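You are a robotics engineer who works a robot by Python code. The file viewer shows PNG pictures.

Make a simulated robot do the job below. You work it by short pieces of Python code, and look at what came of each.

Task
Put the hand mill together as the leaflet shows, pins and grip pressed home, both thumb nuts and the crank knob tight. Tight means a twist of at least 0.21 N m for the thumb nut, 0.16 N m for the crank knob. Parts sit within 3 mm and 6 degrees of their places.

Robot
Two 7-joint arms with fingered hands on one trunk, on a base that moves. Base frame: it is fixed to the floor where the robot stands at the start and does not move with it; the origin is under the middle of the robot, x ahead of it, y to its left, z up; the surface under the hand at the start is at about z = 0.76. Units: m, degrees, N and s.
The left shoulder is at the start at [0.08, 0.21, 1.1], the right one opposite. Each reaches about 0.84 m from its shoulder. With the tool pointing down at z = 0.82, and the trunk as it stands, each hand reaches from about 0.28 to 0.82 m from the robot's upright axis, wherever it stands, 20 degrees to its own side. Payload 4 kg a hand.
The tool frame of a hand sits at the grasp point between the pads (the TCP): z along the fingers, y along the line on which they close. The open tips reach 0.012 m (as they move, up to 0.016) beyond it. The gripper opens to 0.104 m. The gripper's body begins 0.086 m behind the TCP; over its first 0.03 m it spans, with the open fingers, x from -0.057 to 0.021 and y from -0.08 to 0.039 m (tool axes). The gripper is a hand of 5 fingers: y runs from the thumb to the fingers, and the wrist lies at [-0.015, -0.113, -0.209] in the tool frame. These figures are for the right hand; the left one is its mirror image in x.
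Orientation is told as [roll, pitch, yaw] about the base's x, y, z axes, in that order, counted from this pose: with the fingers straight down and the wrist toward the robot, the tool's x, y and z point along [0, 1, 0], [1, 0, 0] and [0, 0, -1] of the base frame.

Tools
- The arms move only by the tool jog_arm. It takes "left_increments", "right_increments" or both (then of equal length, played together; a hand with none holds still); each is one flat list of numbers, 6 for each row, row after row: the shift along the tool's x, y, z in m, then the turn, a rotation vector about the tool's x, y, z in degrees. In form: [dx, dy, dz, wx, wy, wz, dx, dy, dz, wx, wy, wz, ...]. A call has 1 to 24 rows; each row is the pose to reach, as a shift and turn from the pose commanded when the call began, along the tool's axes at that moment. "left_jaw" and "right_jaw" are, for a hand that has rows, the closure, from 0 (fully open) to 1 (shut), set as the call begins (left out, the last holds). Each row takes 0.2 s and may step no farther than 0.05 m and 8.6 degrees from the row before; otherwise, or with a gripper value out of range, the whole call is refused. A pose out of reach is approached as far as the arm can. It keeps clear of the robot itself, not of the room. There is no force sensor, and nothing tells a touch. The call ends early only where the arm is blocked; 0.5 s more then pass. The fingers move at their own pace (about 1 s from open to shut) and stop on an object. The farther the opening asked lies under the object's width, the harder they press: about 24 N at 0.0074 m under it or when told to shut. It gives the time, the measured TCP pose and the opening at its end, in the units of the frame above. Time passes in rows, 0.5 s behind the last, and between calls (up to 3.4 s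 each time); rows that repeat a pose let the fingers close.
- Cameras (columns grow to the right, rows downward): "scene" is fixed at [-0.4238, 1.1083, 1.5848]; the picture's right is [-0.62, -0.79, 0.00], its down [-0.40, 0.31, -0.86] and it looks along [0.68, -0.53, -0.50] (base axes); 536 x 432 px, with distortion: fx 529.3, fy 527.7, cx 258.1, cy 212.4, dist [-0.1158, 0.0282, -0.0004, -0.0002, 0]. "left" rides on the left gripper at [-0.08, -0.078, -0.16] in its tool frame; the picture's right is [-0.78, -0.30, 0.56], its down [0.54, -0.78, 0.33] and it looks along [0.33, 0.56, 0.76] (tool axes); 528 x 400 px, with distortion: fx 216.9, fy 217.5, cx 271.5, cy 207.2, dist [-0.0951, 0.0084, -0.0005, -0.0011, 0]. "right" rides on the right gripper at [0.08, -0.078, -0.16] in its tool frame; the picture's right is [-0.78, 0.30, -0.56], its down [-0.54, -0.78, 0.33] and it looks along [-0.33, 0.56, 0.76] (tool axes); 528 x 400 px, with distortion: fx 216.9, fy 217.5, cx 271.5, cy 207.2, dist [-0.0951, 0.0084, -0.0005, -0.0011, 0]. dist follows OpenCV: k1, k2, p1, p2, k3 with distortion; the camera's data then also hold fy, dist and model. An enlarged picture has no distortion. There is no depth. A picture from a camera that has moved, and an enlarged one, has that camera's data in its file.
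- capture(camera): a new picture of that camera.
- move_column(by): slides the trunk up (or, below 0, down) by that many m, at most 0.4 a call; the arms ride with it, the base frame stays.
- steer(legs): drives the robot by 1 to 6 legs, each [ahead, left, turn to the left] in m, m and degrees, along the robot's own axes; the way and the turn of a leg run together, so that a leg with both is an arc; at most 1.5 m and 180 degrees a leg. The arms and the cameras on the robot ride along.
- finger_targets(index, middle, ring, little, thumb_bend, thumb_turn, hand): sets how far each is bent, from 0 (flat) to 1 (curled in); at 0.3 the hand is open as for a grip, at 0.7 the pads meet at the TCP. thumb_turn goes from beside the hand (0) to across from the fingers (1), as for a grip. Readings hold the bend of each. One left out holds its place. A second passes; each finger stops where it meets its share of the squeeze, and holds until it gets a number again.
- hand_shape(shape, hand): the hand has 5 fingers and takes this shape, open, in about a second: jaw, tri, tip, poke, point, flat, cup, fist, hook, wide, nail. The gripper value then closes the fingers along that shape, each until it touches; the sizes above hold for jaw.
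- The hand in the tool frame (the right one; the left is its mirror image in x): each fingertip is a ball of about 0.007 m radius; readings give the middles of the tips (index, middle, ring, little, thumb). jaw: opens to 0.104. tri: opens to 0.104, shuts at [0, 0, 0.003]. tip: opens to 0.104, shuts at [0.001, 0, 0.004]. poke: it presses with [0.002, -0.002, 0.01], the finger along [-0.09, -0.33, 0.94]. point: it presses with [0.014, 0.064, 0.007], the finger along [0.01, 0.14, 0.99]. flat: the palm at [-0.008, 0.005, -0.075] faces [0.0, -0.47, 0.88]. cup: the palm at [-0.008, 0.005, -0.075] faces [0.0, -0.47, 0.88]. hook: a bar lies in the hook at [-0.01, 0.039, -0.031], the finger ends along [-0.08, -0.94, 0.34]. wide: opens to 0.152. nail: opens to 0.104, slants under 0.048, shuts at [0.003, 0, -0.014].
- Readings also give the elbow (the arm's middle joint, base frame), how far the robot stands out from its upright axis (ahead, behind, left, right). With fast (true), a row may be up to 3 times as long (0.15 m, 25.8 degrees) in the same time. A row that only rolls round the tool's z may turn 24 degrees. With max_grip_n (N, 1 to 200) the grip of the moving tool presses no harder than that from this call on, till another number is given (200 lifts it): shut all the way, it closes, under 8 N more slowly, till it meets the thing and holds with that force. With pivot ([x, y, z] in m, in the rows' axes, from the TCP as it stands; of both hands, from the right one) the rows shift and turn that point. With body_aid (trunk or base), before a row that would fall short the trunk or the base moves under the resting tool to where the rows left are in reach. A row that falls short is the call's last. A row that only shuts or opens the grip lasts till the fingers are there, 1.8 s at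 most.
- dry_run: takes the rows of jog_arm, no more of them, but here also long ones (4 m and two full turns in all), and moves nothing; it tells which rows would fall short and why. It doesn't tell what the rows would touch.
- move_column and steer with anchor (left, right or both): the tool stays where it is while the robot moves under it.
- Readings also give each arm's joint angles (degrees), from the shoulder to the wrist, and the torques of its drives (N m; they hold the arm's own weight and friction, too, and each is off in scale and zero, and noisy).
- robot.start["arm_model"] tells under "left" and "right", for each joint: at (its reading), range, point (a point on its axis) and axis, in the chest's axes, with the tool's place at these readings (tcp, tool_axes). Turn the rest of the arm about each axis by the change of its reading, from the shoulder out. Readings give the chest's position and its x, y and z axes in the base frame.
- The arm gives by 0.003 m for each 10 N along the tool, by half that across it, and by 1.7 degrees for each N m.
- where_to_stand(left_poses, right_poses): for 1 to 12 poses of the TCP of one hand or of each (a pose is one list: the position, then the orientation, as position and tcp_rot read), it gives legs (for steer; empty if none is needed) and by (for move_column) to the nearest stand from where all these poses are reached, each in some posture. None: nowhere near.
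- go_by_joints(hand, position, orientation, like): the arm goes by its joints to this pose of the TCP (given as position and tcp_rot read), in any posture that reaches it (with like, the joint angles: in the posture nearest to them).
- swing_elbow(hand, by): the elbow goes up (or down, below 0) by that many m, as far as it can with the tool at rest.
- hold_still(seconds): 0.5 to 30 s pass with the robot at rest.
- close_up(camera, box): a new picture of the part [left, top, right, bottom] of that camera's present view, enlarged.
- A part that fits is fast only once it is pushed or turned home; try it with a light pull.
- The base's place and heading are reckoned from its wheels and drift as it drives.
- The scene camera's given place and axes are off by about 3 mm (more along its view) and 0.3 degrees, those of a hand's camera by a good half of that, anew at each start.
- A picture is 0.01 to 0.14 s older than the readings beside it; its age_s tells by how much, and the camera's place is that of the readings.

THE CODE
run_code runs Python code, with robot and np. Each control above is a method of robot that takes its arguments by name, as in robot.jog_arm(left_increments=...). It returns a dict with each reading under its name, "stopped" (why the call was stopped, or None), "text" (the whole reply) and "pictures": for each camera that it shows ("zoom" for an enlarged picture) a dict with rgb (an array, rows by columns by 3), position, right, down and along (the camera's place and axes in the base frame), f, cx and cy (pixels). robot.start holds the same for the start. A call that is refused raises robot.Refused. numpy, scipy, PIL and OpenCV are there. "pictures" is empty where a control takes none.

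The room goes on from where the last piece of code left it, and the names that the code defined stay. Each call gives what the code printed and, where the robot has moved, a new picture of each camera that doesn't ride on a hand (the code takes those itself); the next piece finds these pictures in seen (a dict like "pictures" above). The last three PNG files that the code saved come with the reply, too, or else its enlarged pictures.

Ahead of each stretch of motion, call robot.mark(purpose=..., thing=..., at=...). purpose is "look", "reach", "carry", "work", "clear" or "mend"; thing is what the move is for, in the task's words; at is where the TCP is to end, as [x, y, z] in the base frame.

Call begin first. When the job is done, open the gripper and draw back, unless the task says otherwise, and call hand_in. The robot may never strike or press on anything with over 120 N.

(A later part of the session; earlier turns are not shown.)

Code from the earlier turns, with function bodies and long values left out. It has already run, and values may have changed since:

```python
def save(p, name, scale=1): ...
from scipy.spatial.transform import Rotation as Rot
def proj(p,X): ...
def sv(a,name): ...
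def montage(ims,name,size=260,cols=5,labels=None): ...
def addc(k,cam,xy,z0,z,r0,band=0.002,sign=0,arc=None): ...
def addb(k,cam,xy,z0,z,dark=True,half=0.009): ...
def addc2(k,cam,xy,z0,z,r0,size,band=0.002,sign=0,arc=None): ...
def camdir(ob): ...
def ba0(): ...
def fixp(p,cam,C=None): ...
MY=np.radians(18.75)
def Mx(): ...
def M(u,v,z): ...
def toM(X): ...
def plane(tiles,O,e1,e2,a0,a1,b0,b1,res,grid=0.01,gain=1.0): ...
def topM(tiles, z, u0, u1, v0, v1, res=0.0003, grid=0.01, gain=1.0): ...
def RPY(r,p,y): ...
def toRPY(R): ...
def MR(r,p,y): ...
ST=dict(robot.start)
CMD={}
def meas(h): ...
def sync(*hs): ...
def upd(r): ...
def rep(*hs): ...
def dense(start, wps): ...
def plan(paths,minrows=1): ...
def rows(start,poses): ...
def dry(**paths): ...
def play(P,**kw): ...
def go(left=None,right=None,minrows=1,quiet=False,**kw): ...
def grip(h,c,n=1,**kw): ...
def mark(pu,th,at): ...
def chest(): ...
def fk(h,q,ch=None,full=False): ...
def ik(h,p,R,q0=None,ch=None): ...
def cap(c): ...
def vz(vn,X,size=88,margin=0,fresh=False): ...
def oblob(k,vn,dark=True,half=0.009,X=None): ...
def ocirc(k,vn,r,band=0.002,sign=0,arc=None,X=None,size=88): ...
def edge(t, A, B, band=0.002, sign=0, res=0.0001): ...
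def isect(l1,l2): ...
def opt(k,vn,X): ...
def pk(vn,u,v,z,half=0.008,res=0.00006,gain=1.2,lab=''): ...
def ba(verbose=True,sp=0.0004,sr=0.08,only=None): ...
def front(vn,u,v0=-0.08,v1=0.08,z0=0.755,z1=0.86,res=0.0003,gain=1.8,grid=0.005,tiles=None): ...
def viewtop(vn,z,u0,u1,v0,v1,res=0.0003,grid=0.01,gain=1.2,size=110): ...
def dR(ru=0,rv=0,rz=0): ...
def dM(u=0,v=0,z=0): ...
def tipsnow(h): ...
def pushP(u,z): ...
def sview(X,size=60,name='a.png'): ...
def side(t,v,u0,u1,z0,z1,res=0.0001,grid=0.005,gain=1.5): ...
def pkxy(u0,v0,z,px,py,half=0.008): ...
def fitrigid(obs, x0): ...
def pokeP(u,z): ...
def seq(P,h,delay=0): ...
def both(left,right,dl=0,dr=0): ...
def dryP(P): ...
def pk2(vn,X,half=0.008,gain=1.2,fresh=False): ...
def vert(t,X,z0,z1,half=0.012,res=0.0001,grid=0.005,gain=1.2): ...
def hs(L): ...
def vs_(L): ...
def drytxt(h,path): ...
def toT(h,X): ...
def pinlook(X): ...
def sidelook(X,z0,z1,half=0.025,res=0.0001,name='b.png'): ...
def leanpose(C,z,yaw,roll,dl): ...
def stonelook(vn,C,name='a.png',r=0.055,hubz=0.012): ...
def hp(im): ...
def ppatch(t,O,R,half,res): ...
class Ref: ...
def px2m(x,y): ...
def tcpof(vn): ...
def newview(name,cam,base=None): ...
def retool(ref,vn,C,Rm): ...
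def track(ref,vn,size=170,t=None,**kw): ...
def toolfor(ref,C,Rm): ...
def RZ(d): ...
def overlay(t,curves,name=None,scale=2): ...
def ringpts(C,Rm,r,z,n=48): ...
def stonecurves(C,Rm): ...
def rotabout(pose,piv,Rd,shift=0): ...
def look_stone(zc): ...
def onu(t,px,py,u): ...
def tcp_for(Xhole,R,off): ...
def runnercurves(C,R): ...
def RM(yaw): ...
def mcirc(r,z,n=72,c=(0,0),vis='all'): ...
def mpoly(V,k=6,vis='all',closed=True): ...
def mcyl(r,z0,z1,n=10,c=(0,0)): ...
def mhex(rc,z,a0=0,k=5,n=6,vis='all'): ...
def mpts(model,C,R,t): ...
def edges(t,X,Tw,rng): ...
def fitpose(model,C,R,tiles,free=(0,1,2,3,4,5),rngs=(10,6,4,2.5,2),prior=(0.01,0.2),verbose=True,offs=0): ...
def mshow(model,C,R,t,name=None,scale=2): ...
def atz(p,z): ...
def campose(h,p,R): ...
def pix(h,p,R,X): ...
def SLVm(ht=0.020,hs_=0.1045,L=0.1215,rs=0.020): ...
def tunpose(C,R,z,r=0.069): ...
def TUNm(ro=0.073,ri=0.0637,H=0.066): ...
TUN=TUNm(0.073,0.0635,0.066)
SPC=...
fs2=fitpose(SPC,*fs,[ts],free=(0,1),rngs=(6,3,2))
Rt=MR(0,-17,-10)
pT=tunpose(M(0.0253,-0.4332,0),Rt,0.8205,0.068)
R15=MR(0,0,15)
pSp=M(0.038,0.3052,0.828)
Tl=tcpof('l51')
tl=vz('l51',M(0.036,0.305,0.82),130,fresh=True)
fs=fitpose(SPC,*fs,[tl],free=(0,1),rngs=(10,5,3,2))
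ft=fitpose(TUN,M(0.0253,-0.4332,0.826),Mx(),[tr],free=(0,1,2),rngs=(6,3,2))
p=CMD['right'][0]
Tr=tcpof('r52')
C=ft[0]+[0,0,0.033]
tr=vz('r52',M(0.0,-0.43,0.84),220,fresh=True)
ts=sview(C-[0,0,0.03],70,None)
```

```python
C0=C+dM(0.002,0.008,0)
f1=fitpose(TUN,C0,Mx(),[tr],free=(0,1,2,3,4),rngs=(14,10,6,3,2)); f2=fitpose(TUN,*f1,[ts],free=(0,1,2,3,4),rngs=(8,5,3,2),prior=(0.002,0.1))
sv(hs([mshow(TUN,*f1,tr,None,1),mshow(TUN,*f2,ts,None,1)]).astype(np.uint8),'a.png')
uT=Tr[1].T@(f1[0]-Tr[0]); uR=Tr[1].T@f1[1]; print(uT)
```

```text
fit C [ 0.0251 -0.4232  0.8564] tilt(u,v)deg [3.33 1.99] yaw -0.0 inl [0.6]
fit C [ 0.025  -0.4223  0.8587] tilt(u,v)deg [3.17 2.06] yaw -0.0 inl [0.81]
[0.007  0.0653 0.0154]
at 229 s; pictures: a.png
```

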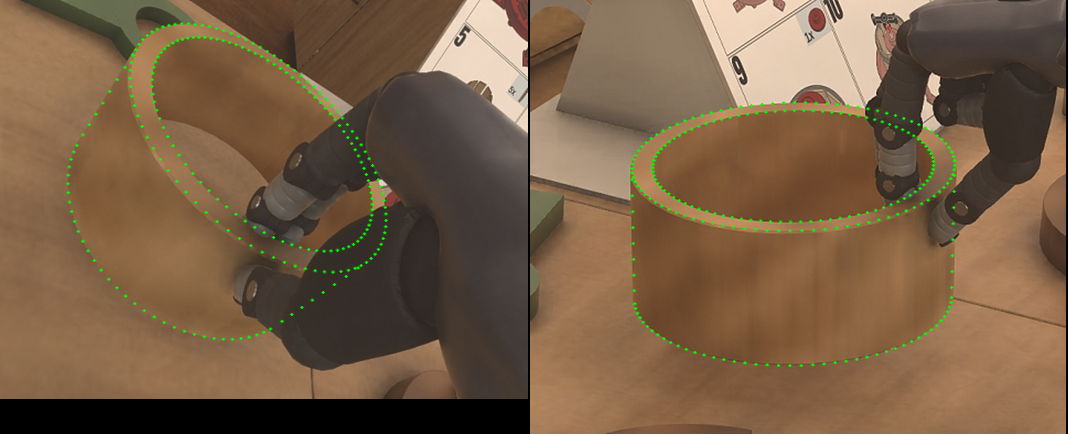

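```python
Rm=dR(0,0,22)@Mx()@uR.T; print(toRPY(Rm)-[0,0,np.degrees(MY)])
Rh=dR(0,0,8)@Mx()@uR.T
path=[(tcp_for(M(0.015,-0.37,0.98),Rh,uT),Rh,0.03,0.05),(tcp_for(M(-0.005,-0.15,1.138),Rm,uT),Rm,0.035,0.04),(tcp_for(M(0,0,1.135),Rm,uT),Rm,0.03,0.025),(tcp_for(M(0,0,1.0),Rm,uT),Rm,0.025)]
s=drytxt('right',path); print(s)
if s.startswith('every'):
    go(right=path)
    newview('r53','right'); Tr=tcpof('r53'); C=Tr[0]+Tr[1]@uT; R=Tr[1]@uR; print(toM(C),ST['right_fingertips'])
    tr=vz('r53',C+dM(-0.03,0,-0.02),220,fresh=True); ts=sview(C-[0,0,0.06],90,None)
    f1=fitpose(TUN,C,R,[tr],free=(0,1,2,3,4),rngs=(14,10,6,3,2)); f2=fitpose(TUN,*f1,[ts],free=(0,1,2,3,4),rngs=(8,5,3,2),prior=(0.002,0.1))
    sv(hs([mshow(TUN,*f1,tr,None,1),mshow(TUN,*f2,ts,None,1)]).astype(np.uint8),'a.png')
```

```text
[  2.6525 -19.7441  11.2456]
every row is in reach
right M [-0.0655 -0.019   0.9935] rpyM [  2.7 -19.8  11.1] errM mm [-1.7  1.6  1.4] deg [ 0.1 -0.  -0.2] w 0.0021 tri [0.69, 0.69, 1.0, 1.0, 0.66, 1.0]
    q [-17.4, 71.2, -50.4, 72.7, 20.3, -73.4, 40.8] tau [-1.52, 12.89, 6.92, 5.0, -0.71, 1.05, -0.04]
t 234.8 stopped None chest [0.0031, 0.0024, 1.1054]
[-0.0025  0.0004  0.9984] [[0.0027, 0.0067, 0.0044], [-0.0083, 0.0081, 0.0043], [-0.0249, -0.0042, -0.066], [-0.0369, -0.0065, -0.0695], [-0.0026, -0.0098, 0.0023]]
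fit C [-0.005   0.      0.9981] tilt(u,v)deg [ 1.56 -0.67] yaw 21.9 inl [0.37]
fit C [-0.004   0.001   0.9975] tilt(u,v)deg [3.11 1.51] yaw 21.8 inl [0.4]
at 235 s; pictures: scene, a.png
```

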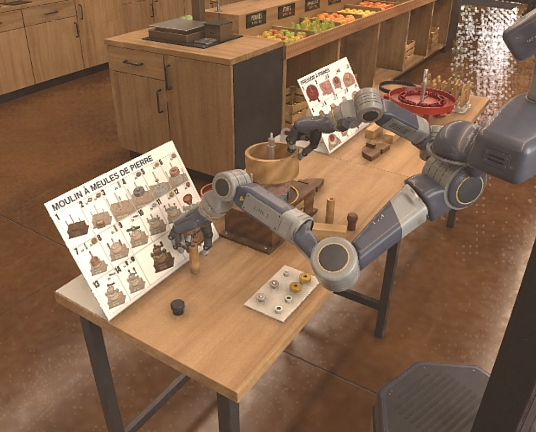

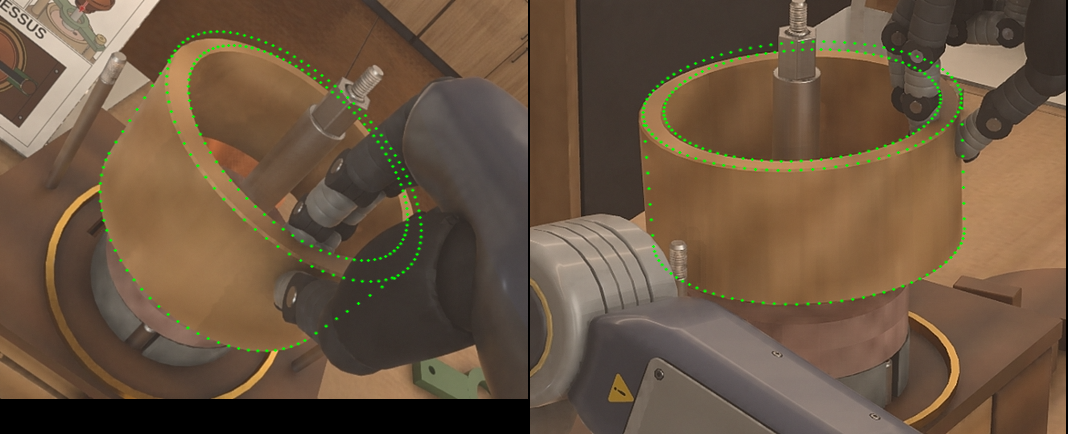

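```python
def score(model,C,R,t,tol=1.0):
    P,T=mpts(model,C,R,t); q,n,w=edges(t,C+P@R.T,T@R.T,2.5); d=np.abs(((proj(t,C+P@R.T)-q)*n).sum(1)); return float((w*(d<tol)).mean())
def multifit(model,C,R,tiles,piv,free=(0,1,2,3,4),n=30,sang=4,spos=0.002,offs=0.0005,rngs=(10,6,3,2),seed=0):
    rg=np.random.default_rng(seed); best=None
    for i in range(n):
        Rd=Rot.from_rotvec(np.radians(rg.normal(size=3)*sang*(i>0))).as_matrix(); c,r=rotabout((C,R),piv,Rd,rg.normal(size=3)*spos*(i>0))
        f=fitpose(model,c,r,tiles,free=free,rngs=rngs,verbose=False,offs=offs if len(tiles)>1 else 0); s=np.mean([score(model,*f,t,1.5) for t in tiles])
        if best is None or s>best[0]: best=(s,f)
    print('score',round(best[0],2)); return best[1]
f=multifit(TUN,C,R,[tr,ts],Tr[0],n=14)
f1=fitpose(TUN,*f,[tr],free=(0,1,2,3,4),rngs=(4,3,2)); f2=fitpose(TUN,*f,[ts],free=(0,1,2,3,4),rngs=(4,3,2),prior=(0.002,0.1))
sv(hs([mshow(TUN,*f1,tr,None,1),mshow(TUN,*f2,ts,None,1)]).astype(np.uint8),'a.png')
```

```text
score 0.5
fit C [-0.0036  0.0003  0.997 ] tilt(u,v)deg [3.25 2.38] yaw 21.3 inl [0.32]
fit C [-0.0034  0.0017  0.9973] tilt(u,v)deg [2.95 1.89] yaw 21.3 inl [0.35]
at 235 s; pictures: a.png
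```

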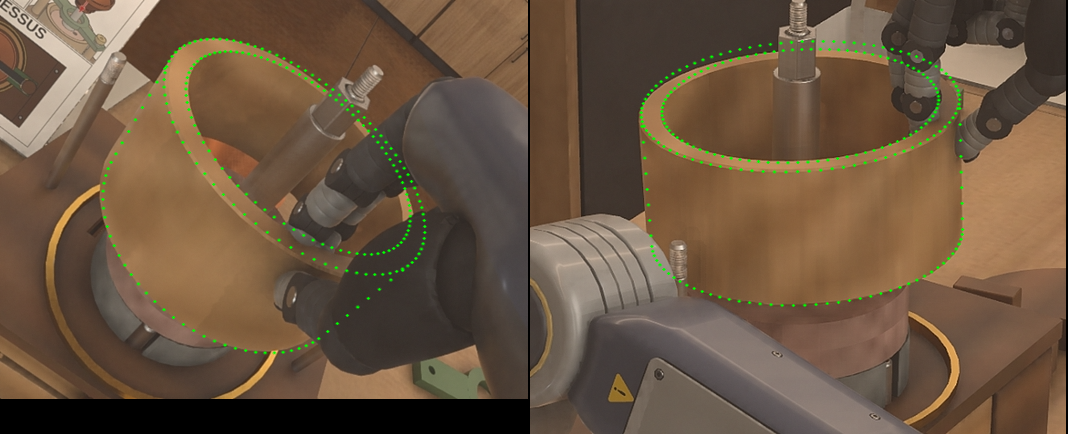

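```python
res=[]
for tu in (0,2,4,6):
    for tv in (-5,-3,-1,1):
        c,r=rotabout((C,R),Tr[0],dR(-tv,tu,0))
        f=fitpose(TUN,c,r,[ts],free=(0,1,2),rngs=(12,6),verbose=False,prior=(0.003,0.1)); f=fitpose(TUN,*f,[ts],free=(0,1,2,3,4),rngs=(6,3,2),verbose=False,prior=(0.002,0.1))
        res.append((score(TUN,*f,ts),f))
res.sort(key=lambda x:-x[0]); print([round(x[0],2) for x in res]); f2=fitpose(TUN,*res[0][1],[ts],free=(0,1,2,3,4),rngs=(2,),prior=(0.002,0.1))
f1=fitpose(TUN,*f2,[tr],free=(0,1,2),rngs=(10,6),verbose=False); f1=fitpose(TUN,*f1,[tr],free=(0,1,2,3,4),rngs=(6,3,2))
mshow(TUN,*f1,tr,'a.png'); mshow(TUN,*f2,ts,'b.png')
```

```text
[0.76, 0.76, 0.76, 0.75, 0.75, 0.56, 0.51, 0.44, 0.41, 0.38, 0.38, 0.37, 0.34, 0.32, 0.3, 0.27]
fit C [-0.0009 -0.0013  0.994 ] tilt(u,v)deg [ 3.61 -0.2 ] yaw 21.9 inl [0.75]
fit C [-0.0015  0.      0.9938] tilt(u,v)deg [ 3.67 -0.29] yaw 21.9 inl [0.56]
at 235 s; pictures: a.png, b.png
```

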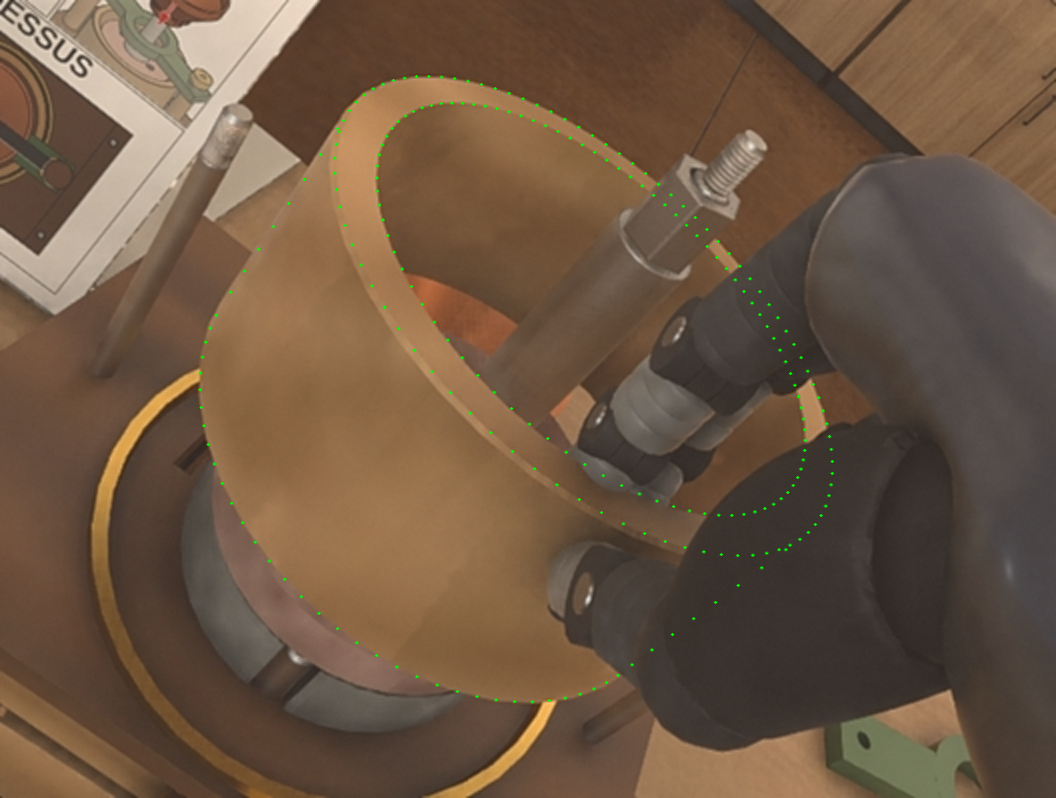

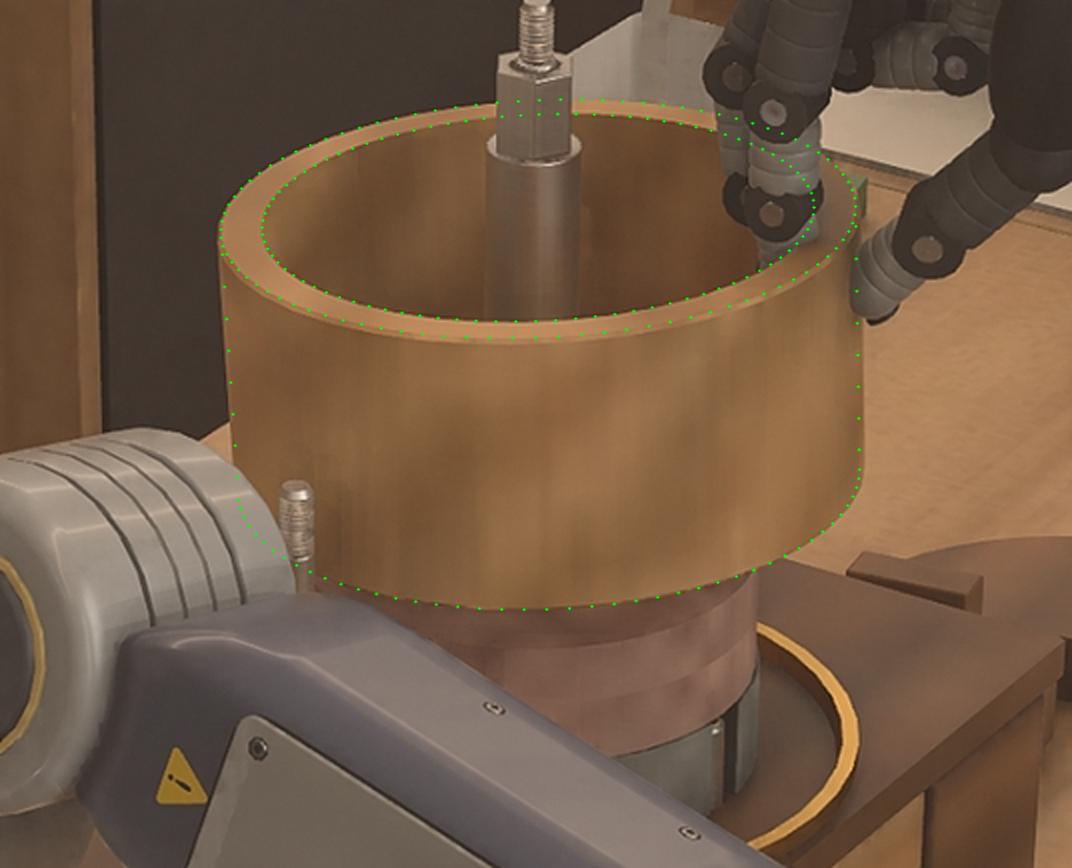

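```python
def retarget(h,Cnow,Rnow,Ct,tilt=(0,0),dyaw=0):
    z=Rnow[:,2]; zt=Mx()@np.array([np.sin(np.radians(tilt[0])),np.sin(np.radians(tilt[1])),1.0]); zt/=np.linalg.norm(zt)
    ax=np.cross(z,zt); Rd=dR(0,0,dyaw)@Rot.from_rotvec(ax).as_matrix()
    return rotabout(CMD[h],Cnow,Rd,np.array(Ct)-Cnow)
uT=Tr[1].T@(f1[0]-Tr[0]); uR=Tr[1].T@f1[1]
Cn=M(-0.0012,-0.0004,0.9939)
p1,R1=retarget('right',Cn,f1[1],M(0.0005,0,0.985),(0.3,0)); p2=atz(p1,p1[2]-0.985+0.9335)
go(right=[(p1,R1,0.02,0.005),(p2,R1,0.015)])
newview('r54','right'); Tr=tcpof('r54'); C=Tr[0]+Tr[1]@uT; R=Tr[1]@uR; print(toM(C),ST['right_fingertips'])
tr=vz('r54',C+dM(-0.03,0,-0.02),220,fresh=True); ts=sview(C-[0,0,0.04],90,None)
def tunfit(C,R,t):
    res=[]
    for tu in (0,1.5,3):
        for tv in (-1.5,0,1.5):
            c,r=rotabout((C,R),Tr[0],dR(-tv,tu,0))
            f=fitpose(TUN,c,r,[t],free=(0,1,2),rngs=(8,5),verbose=False,prior=(0.003,0.1)); f=fitpose(TUN,*f,[t],free=(0,1,2,3,4),rngs=(5,3,2),verbose=False,prior=(0.002,0.1))
            res.append((score(TUN,*f,t),f))
    res.sort(key=lambda x:-x[0]); f=fitpose(TUN,*res[0][1],[t],free=(0,1,2,3,4),rngs=(2,),prior=(0.002,0.1)); print('  bottom',toM(f[0]-0.066*f[1][:,2])); return f
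f1=tunfit(C,R,tr); f2=tunfit(*f1,ts)
GR=[mcirc(0.080,0,90,vis='top'),mcirc(0.0755,0,90,vis='face')]
g=fitpose(GR,M(0,0,0.860),Mx(),[tr],free=(0,1),rngs=(4,3,2))
overlay(tr,[f1[0]+mpts(TUN,*f1,tr)[0]@f1[1].T,g[0]+mpts(GR,*g,tr)[0]@g[1].T],'a.png'); mshow(TUN,*f2,ts,'b.png')
```

```text
right M [-0.0647 -0.0184  0.9295] rpyM [  1.8 -23.1  11.7] errM mm [-2.9  1.8  1.3] deg [ 0.2 -0.1  0.1] w 0.0007 tri [0.68, 0.71, 1.0, 1.0, 0.66, 0.99]
    q [-15.3, 62.8, -55.5, 74.6, 12.1, -65.0, 45.1] tau [-1.13, 11.88, 6.89, 4.85, -1.03, 0.67, -0.09]
t 236.2 stopped None chest [0.0022, 0.0028, 1.1039]
[-0.0011  0.0025  0.9365] [[0.0067, 0.0069, 0.0057], [-0.0059, 0.0042, 0.0034], [-0.0249, -0.0042, -0.066], [-0.0369, -0.0065, -0.0695], [0.0073, -0.0108, 0.0017]]
fit C [-0.0012  0.0026  0.9338] tilt(u,v)deg [3.05 0.27] yaw 22.0 inl [0.29]
  bottom [-0.0047  0.0023  0.8679]
fit C [-0.0012  0.0059  0.9313] tilt(u,v)deg [5.9 1.8] yaw 22.0 inl [0.3]
  bottom [-0.008   0.0038  0.8657]
fit C [-0.0009 -0.0001  0.86  ] tilt(u,v)deg [0. 0.] yaw 0.0 inl [0.42]
at 236 s; pictures: scene, a.png, b.png
```

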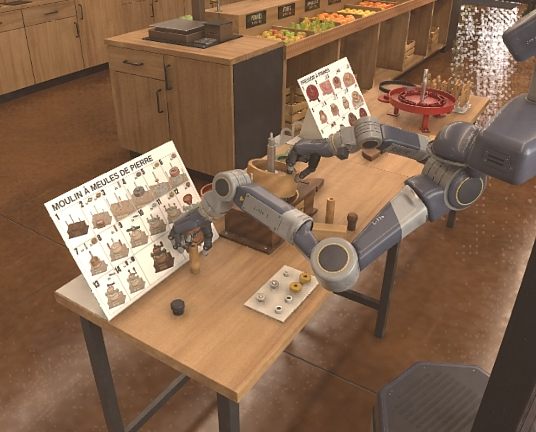

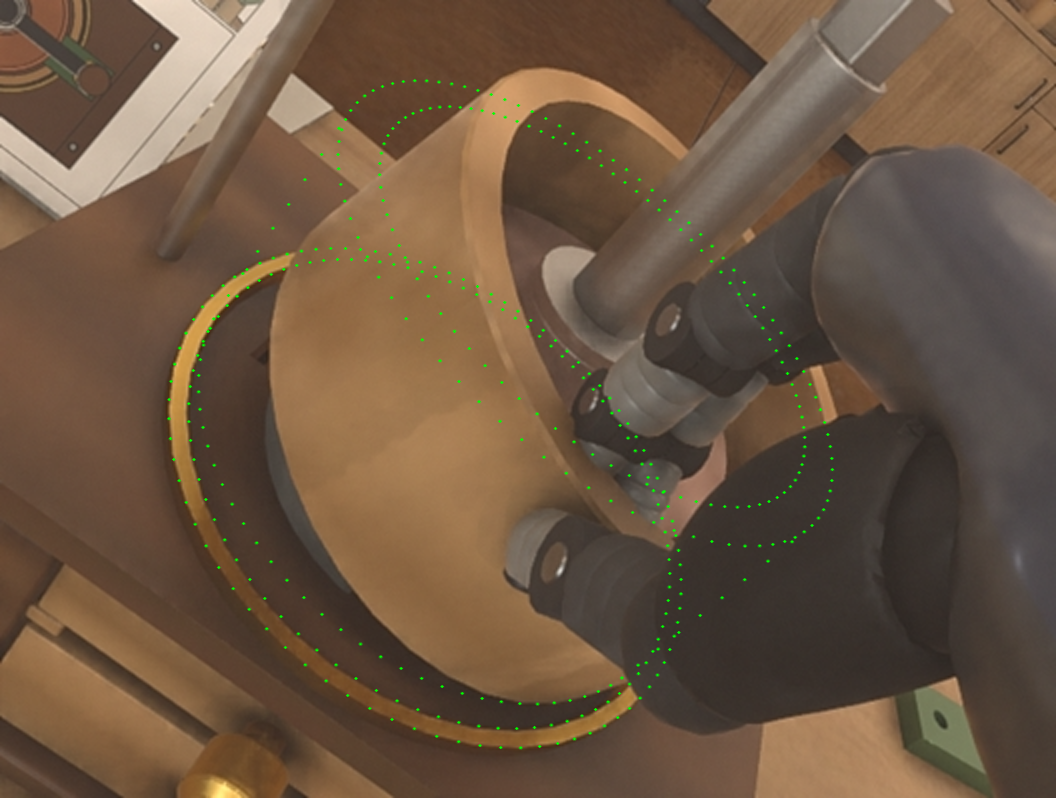

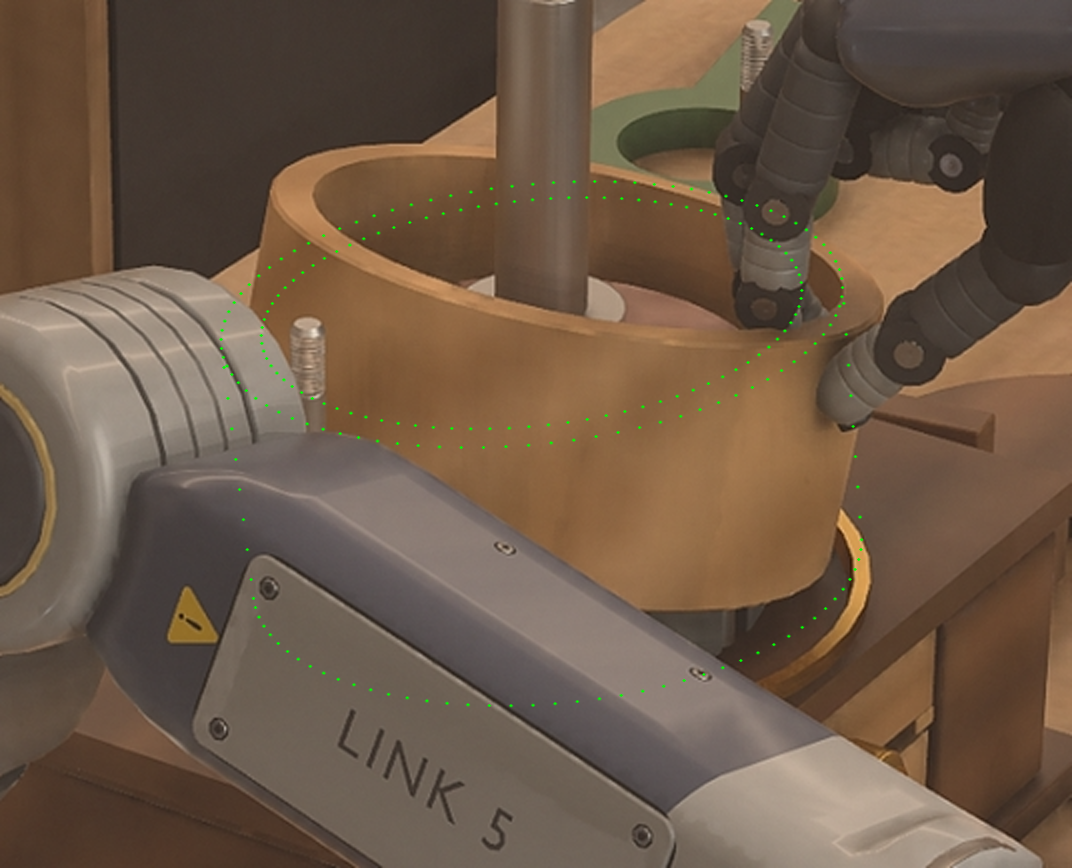

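```python
res=[]
for tu in (-12,-8,-4):
    for tv in (-16,-12,-8):
        for dy in (0,-8):
            c,r=rotabout((C,R),Tr[0],dR(0,0,dy)@dR(-tv,tu,0))
            f=fitpose(TUN,c,r,[ts],free=(0,1,2),rngs=(16,10,6),verbose=False,prior=(0.005,0.1)); f=fitpose(TUN,*f,[ts],free=(0,1,2,3,4),rngs=(8,5,3,2),verbose=False,prior=(0.003,0.1))
            res.append((score(TUN,*f,ts),f))
res.sort(key=lambda x:-x[0]); print([round(x[0],2) for x in res]); f2=fitpose(TUN,*res[0][1],[ts],free=(0,1,2,3,4),rngs=(2,),prior=(0.002,0.1))
f1=fitpose(TUN,*f2,[tr],free=(0,1,2),rngs=(16,10,6),verbose=False); f1=fitpose(TUN,*f1,[tr],free=(0,1,2,3,4),rngs=(6,3,2)); print('bottom',toM(f1[0]-0.066*f1[1][:,2]))
mshow(TUN,*f1,tr,'a.png'); mshow(TUN,*f2,ts,'b.png')
B=toM(ringpts(f1[0],f1[1],0.0635,-0.066,24)); print(np.c_[B,np.hypot(B[:,0],B[:,1])])
tp=tipsnow('right')[0]; print((tp-f1[0])@f1[1], np.hypot(*(((tp-f1[0])@f1[1]).T[:2])))
```

```text
[0.47, 0.47, 0.41, 0.37, 0.35, 0.35, 0.34, 0.33, 0.32, 0.31, 0.31, 0.3, 0.29, 0.28, 0.27, 0.26, 0.25, 0.24]
fit C [-0.0007 -0.0163  0.9409] tilt(u,v)deg [ -3.03 -11.99] yaw 13.2 inl [0.44]
fit C [-0.0003 -0.0179  0.939 ] tilt(u,v)deg [ -3.09 -13.49] yaw 13.1 inl [0.52]
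bottom [ 0.0032 -0.0025  0.8749]
[[ 0.0647  0.0117  0.8818  0.0658]
 [ 0.0586  0.0268  0.8851  0.0645]
 [ 0.0488  0.0399  0.8877  0.063 ]
 [ 0.0358  0.05    0.8894  0.0615]
 [ 0.0206  0.0566  0.8901  0.0603]
 [ 0.0042  0.0592  0.8898  0.0593]
 [-0.0122  0.0575  0.8885  0.0588]
 [-0.0276  0.0518  0.8863  0.0587]
 [-0.0409  0.0424  0.8833  0.0589]
 [-0.0512  0.0299  0.8797  0.0593]
 [-0.0578  0.0152  0.8758  0.0597]
 [-0.0602 -0.0008  0.8719  0.0602]
 [-0.0583 -0.0168  0.8681  0.0607]
 [-0.0522 -0.0319  0.8648  0.0611]
 [-0.0423 -0.0449  0.8622  0.0617]
 [-0.0293 -0.0551  0.8605  0.0624]
 [-0.0142 -0.0617  0.8598  0.0633]
 [ 0.0022 -0.0643  0.8601  0.0643]
 [ 0.0187 -0.0626  0.8614  0.0653]
 [ 0.0341 -0.0569  0.8636  0.0663]
 [ 0.0473 -0.0474  0.8666  0.067 ]
 [ 0.0576 -0.0349  0.8702  0.0674]
 [ 0.0642 -0.0202  0.8741  0.0673]
 [ 0.0666 -0.0043  0.878   0.0668]]
[[-0.0541  0.0179 -0.0103]
 [-0.0575  0.0052 -0.0071]
 [-0.0855 -0.0005  0.059 ]
 [-0.0882 -0.012   0.0639]
 [-0.072   0.0175 -0.0134]] [0.057  0.0578 0.0855 0.089  0.0741]
at 236 s; pictures: scene, a.png, b.png
```

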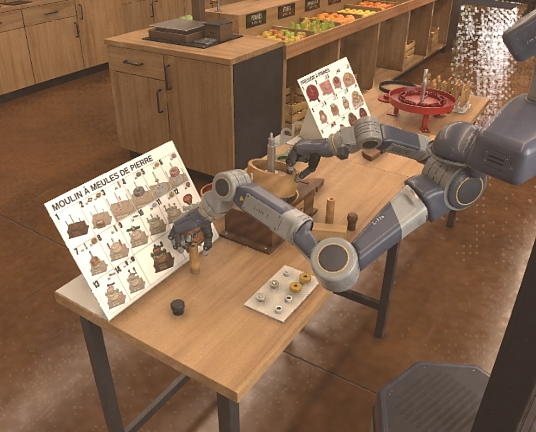

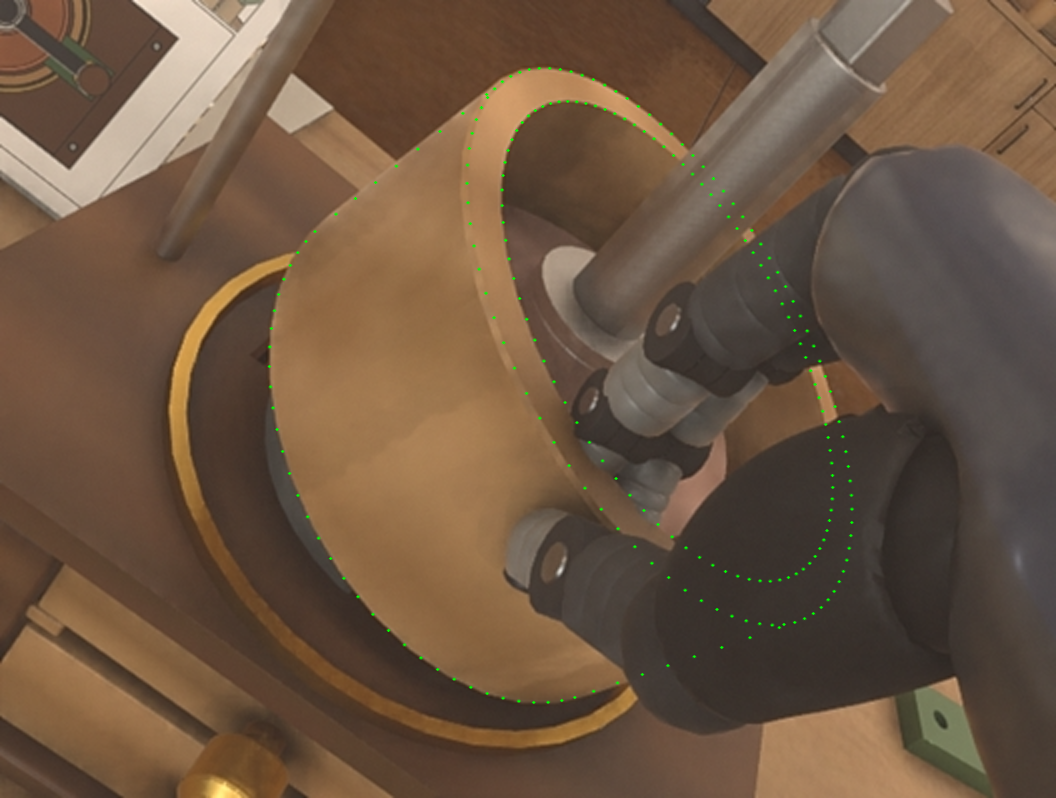

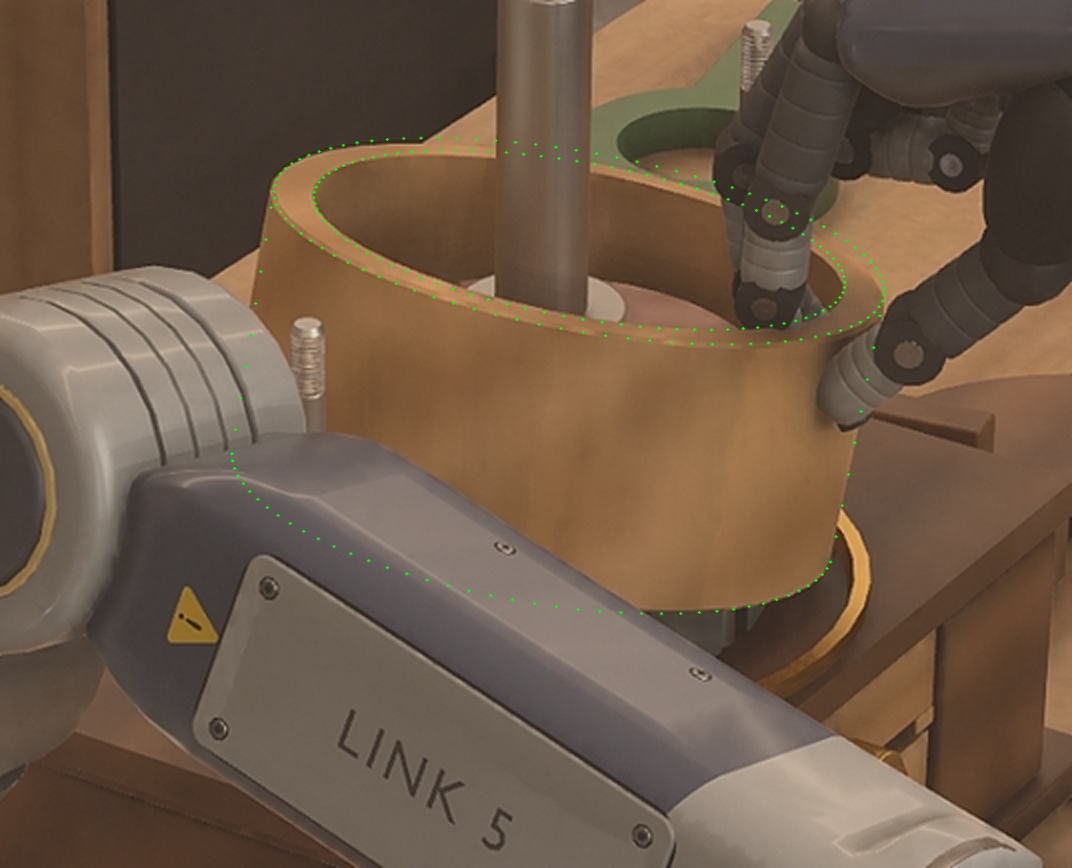

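```python
mark('mend','wooden tun',M(-0.066,-0.018,0.927))
uT=Tr[1].T@(f1[0]-Tr[0]); uR=Tr[1].T@f1[1]
p1,R1=retarget('right',f1[0]+dM(0.0005,0,0),f1[1],M(0,0,0.9325),(0.3,0)); print(toM(p1),toRPY(R1)-[0,0,np.degrees(MY)])
go(right=[(p1,R1,0.012)])
newview('r55','right'); Tr=tcpof('r55'); C=Tr[0]+Tr[1]@uT; R=Tr[1]@uR; print(toM(C),ST['right_fingertips'])
tr=vz('r55',C+dM(-0.03,0,-0.02),220,fresh=True); ts=sview(C-[0,0,0.04],90,None)
f1=tunfit(C,R,tr); f2=tunfit(*f1,ts)
g=fitpose(GR,M(0,0,0.860),Mx(),[tr],free=(0,1),rngs=(4,3,2))
overlay(tr,[f1[0]+mpts(TUN,*f1,tr)[0]@f1[1].T],'a.png'); mshow(TUN,*f2,ts,'b.png')
```

```text
[-0.0625 -0.0043  0.9261] [-11.2949 -16.4762  16.0776]
right M [-0.064  -0.0048  0.9269] rpyM [-11.4 -16.7  16. ] errM mm [-1.5 -0.4  0.8] deg [-0.  -0.2 -0.2] w 0.0012 tri [0.7, 0.7, 1.0, 1.0, 0.66, 1.0]
    q [-23.1, 70.6, -58.8, 64.6, 14.2, -73.0, 40.2] tau [-3.93, 13.07, 6.13, 4.9, -0.47, 0.94, -0.12]
t 238.0 stopped None chest [0.0036, 0.0015, 1.1044]
[-0.0002 -0.0018  0.9327] [[0.0089, 0.0061, 0.0049], [-0.0082, 0.0059, 0.004], [-0.0249, -0.0042, -0.066], [-0.0369, -0.0065, -0.0695], [-0.0012, -0.0112, 0.0017]]
fit C [-0.002   0.0001  0.9334] tilt(u,v)deg [ 1.33 -0.6 ] yaw 13.4 inl [0.31]
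  bottom [-0.0036  0.0008  0.8674]
fit C [-0.0162  0.0244  0.9478] tilt(u,v)deg [ 1.41 -0.52] yaw 13.4 inl [0.36]
  bottom [-0.0178  0.025   0.8818]
fit C [-0.0021  0.0002  0.86  ] tilt(u,v)deg [0. 0.] yaw 0.0 inl [0.33]
at 238 s; pictures: scene, a.png, b.png
```

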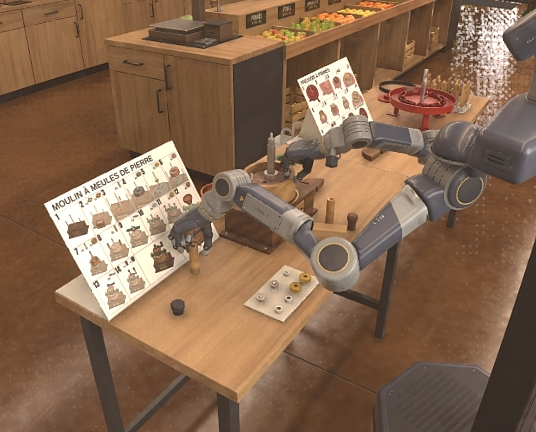

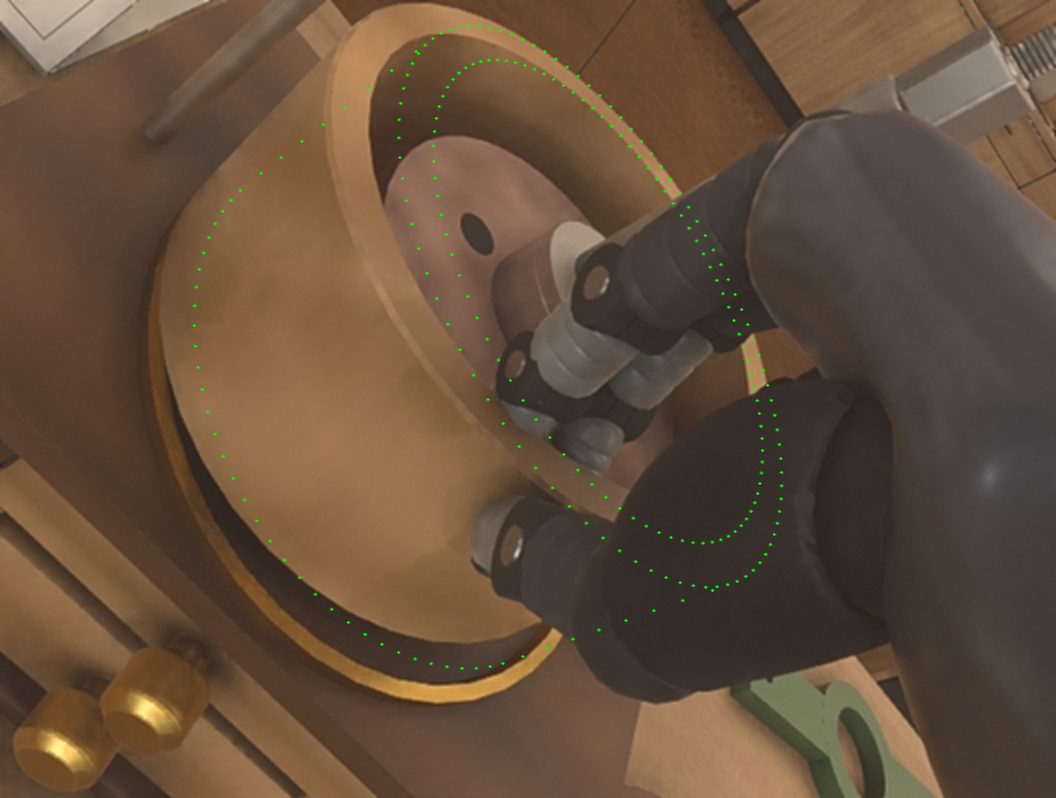

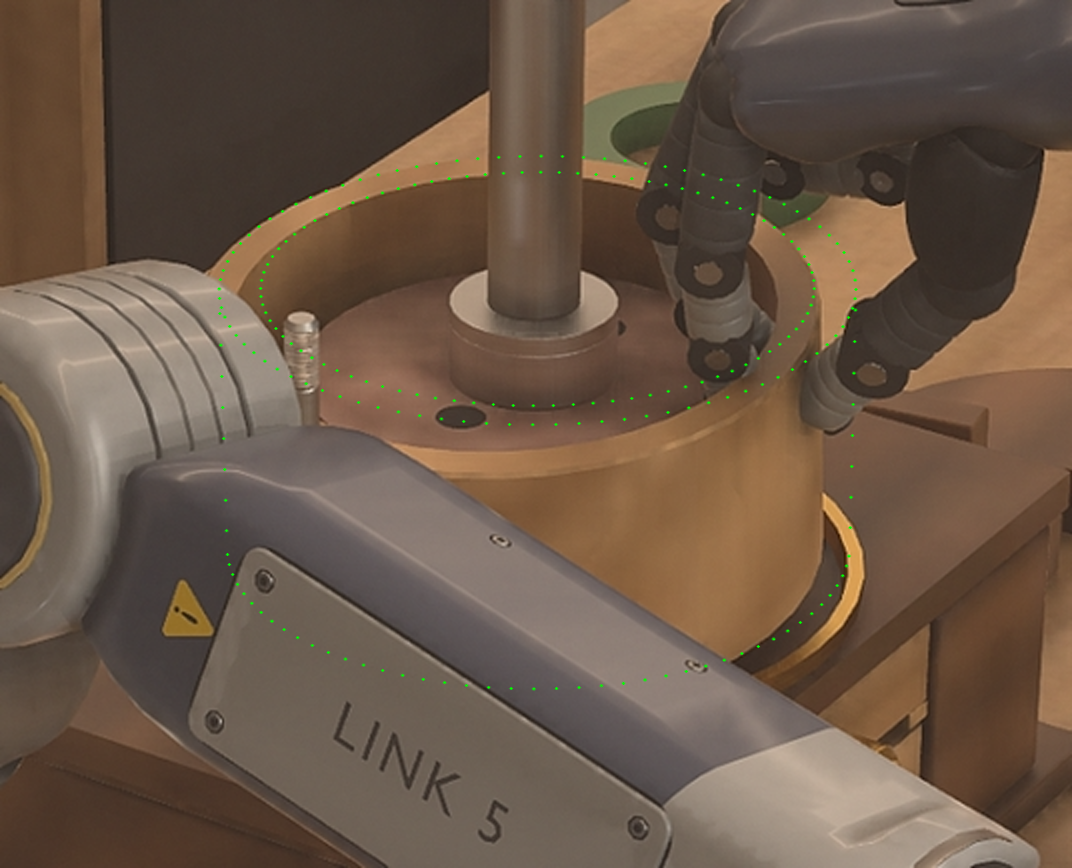

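```python
def tunsearch(C,R,tus,tvs,dys):
    res=[]
    for tu in tus:
        for tv in tvs:
            for dy in dys:
                c,r=rotabout((C,R),Tr[0],dR(0,0,dy)@dR(-tv,tu,0))
                f=fitpose(TUN,c,r,[tr],free=(0,1,2),rngs=(16,10,6),verbose=False,prior=(0.005,0.1)); f=fitpose(TUN,*f,[tr],free=(0,1,2,3,4),rngs=(8,5,3,2),verbose=False,prior=(0.003,0.1))
                res.append((score(TUN,*f,tr),f))
    res.sort(key=lambda x:-x[0]); print([round(x[0],2) for x in res][:8]); f1=fitpose(TUN,*res[0][1],[tr],free=(0,1,2,3,4),rngs=(2,),prior=(0.002,0.1))
    f2=fitpose(TUN,*f1,[ts],free=(0,1,2),rngs=(6,4),verbose=False,prior=(0.001,0.1)); f2=fitpose(TUN,*f2,[ts],free=(0,1,2,3,4),rngs=(4,3,2),prior=(0.001,0.1)); print('bottom',toM(f1[0]-0.066*f1[1][:,2]))
    sv(hs([mshow(TUN,*f1,tr,None,1),mshow(TUN,*f2,ts,None,1)]).astype(np.uint8),'a.png'); return f1,f2
f1,f2=tunsearch(C,R,(-2,2,6),(3,7,11),(5,10))
B=toM(ringpts(f1[0],f1[1],0.073,-0.066,12)); print(np.c_[B,np.hypot(B[:,0],B[:,1])])
tp=tipsnow('right')[0]; print((tp-f1[0])@f1[1], np.hypot(*(((tp-f1[0])@f1[1]).T[:2])))
```

```text
[0.65, 0.64, 0.42, 0.41, 0.39, 0.36, 0.33, 0.31]
fit C [-0.0013  0.0127  0.9315] tilt(u,v)deg [0.34 4.81] yaw 23.3 inl [0.55]
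fit C [-0.0018  0.0158  0.9343] tilt(u,v)deg [0.31 4.85] yaw 23.3 inl [0.56]
bottom [-0.0017  0.0072  0.8658]
[[ 0.0653  0.036   0.8629  0.0746]
 [ 0.0419  0.0655  0.8606  0.0778]
 [ 0.0067  0.0794  0.8596  0.0797]
 [-0.0307  0.074   0.8603  0.0801]
 [-0.0603  0.0506  0.8625  0.0787]
 [-0.0742  0.0156  0.8655  0.0758]
 [-0.0687 -0.0217  0.8686  0.072 ]
 [-0.0452 -0.0512  0.8709  0.0683]
 [-0.0101 -0.0651  0.8719  0.0659]
 [ 0.0273 -0.0596  0.8712  0.0656]
 [ 0.0569 -0.0362  0.8691  0.0675]
 [ 0.0708 -0.0012  0.866   0.0708]]
[[-0.0548  0.0169 -0.0094]
 [-0.0583  0.001  -0.0078]
 [-0.0913 -0.0033  0.0569]
 [-0.0959 -0.0145  0.0609]
 [-0.0742  0.0105 -0.0127]] [0.0573 0.0583 0.0914 0.097  0.0749]
at 238 s; pictures: scene, a.png
```

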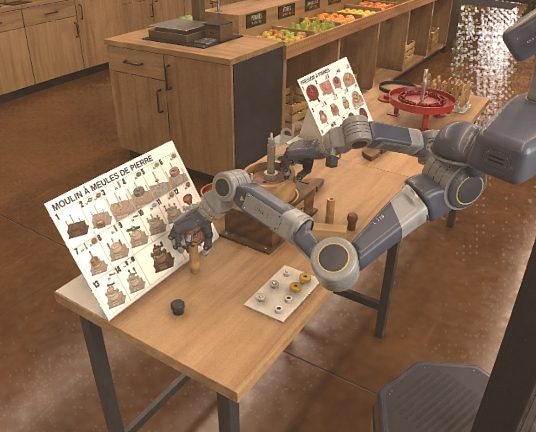

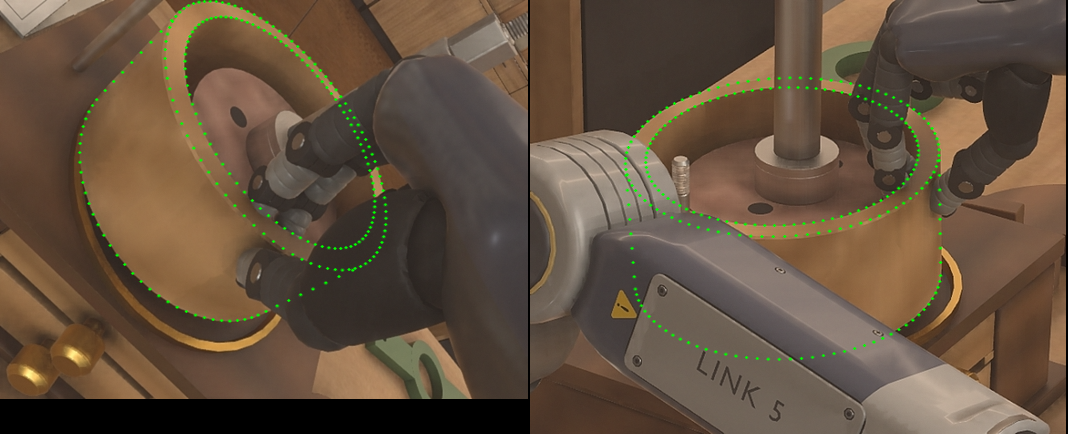

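```python
uT=Tr[1].T@(f1[0]-Tr[0]); uR=Tr[1].T@f1[1]; print(uT)
p1,R1=retarget('right',f1[0]+dM(0.0015,0.0005,0),f1[1],M(0,0,0.932),(0.3,0)); print(toM(p1),toRPY(R1)-[0,0,np.degrees(MY)])
go(right=[(p1,R1,0.005)])
newview('r56','right'); Tr=tcpof('r56'); C=Tr[0]+Tr[1]@uT; R=Tr[1]@uR; print(toM(C),ST['right_fingertips'])
tr=vz('r56',C+dM(-0.03,0,-0.02),220,fresh=True); ts=sview(C-[0,0,0.04],90,None)
f1,f2=tunsearch(C,R,(0,2),(-2,0,2),(-3,0,3))
g=fitpose([mcirc(0.080,0,90,vis='top'),mcirc(0.0760,0,90,vis='face')],M(0,0,0.860),Mx(),[tr],free=(0,1),rngs=(4,3,2)); save(tr,'b.png',2)
```

```text
[0.0005 0.0649 0.0149]
[-0.0627 -0.017   0.925 ] [ -6.4624 -17.792   14.6279]
right M [-0.0642 -0.016   0.926 ] rpyM [ -6.9 -17.8  15. ] errM mm [-1.4  1.   1. ] deg [-0.4 -0.1  0.2] w 0.0005 tri [0.68, 0.7, 1.0, 1.0, 0.66, 1.0]
    q [-19.2, 67.9, -57.2, 68.7, 15.1, -70.7, 40.3] tau [-1.78, 12.94, 7.0, 5.07, -0.89, 0.79, -0.06]
t 239.6 stopped None chest [0.0038, 0.0018, 1.1044]
[0.0001 0.0003 0.9302] [[0.0095, 0.0059, 0.0048], [-0.0099, 0.0064, 0.0041], [-0.0249, -0.0042, -0.066], [-0.0369, -0.0065, -0.0695], [-0.0015, -0.0118, 0.0016]]
[0.62, 0.61, 0.61, 0.61, 0.61, 0.41, 0.4, 0.4]
fit C [0.0001 0.0027 0.9268] tilt(u,v)deg [1.6  5.37] yaw 23.7 inl [0.59]
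fit C [-0.0004  0.0033  0.929 ] tilt(u,v)deg [1.77 5.35] yaw 23.7 inl [0.59]
bottom [-0.0018 -0.0035  0.8611]
fit C [-0.0011  0.0005  0.86  ] tilt(u,v)deg [0. 0.] yaw 0.0 inl [0.52]
at 240 s; pictures: scene, a.png, b.png
```

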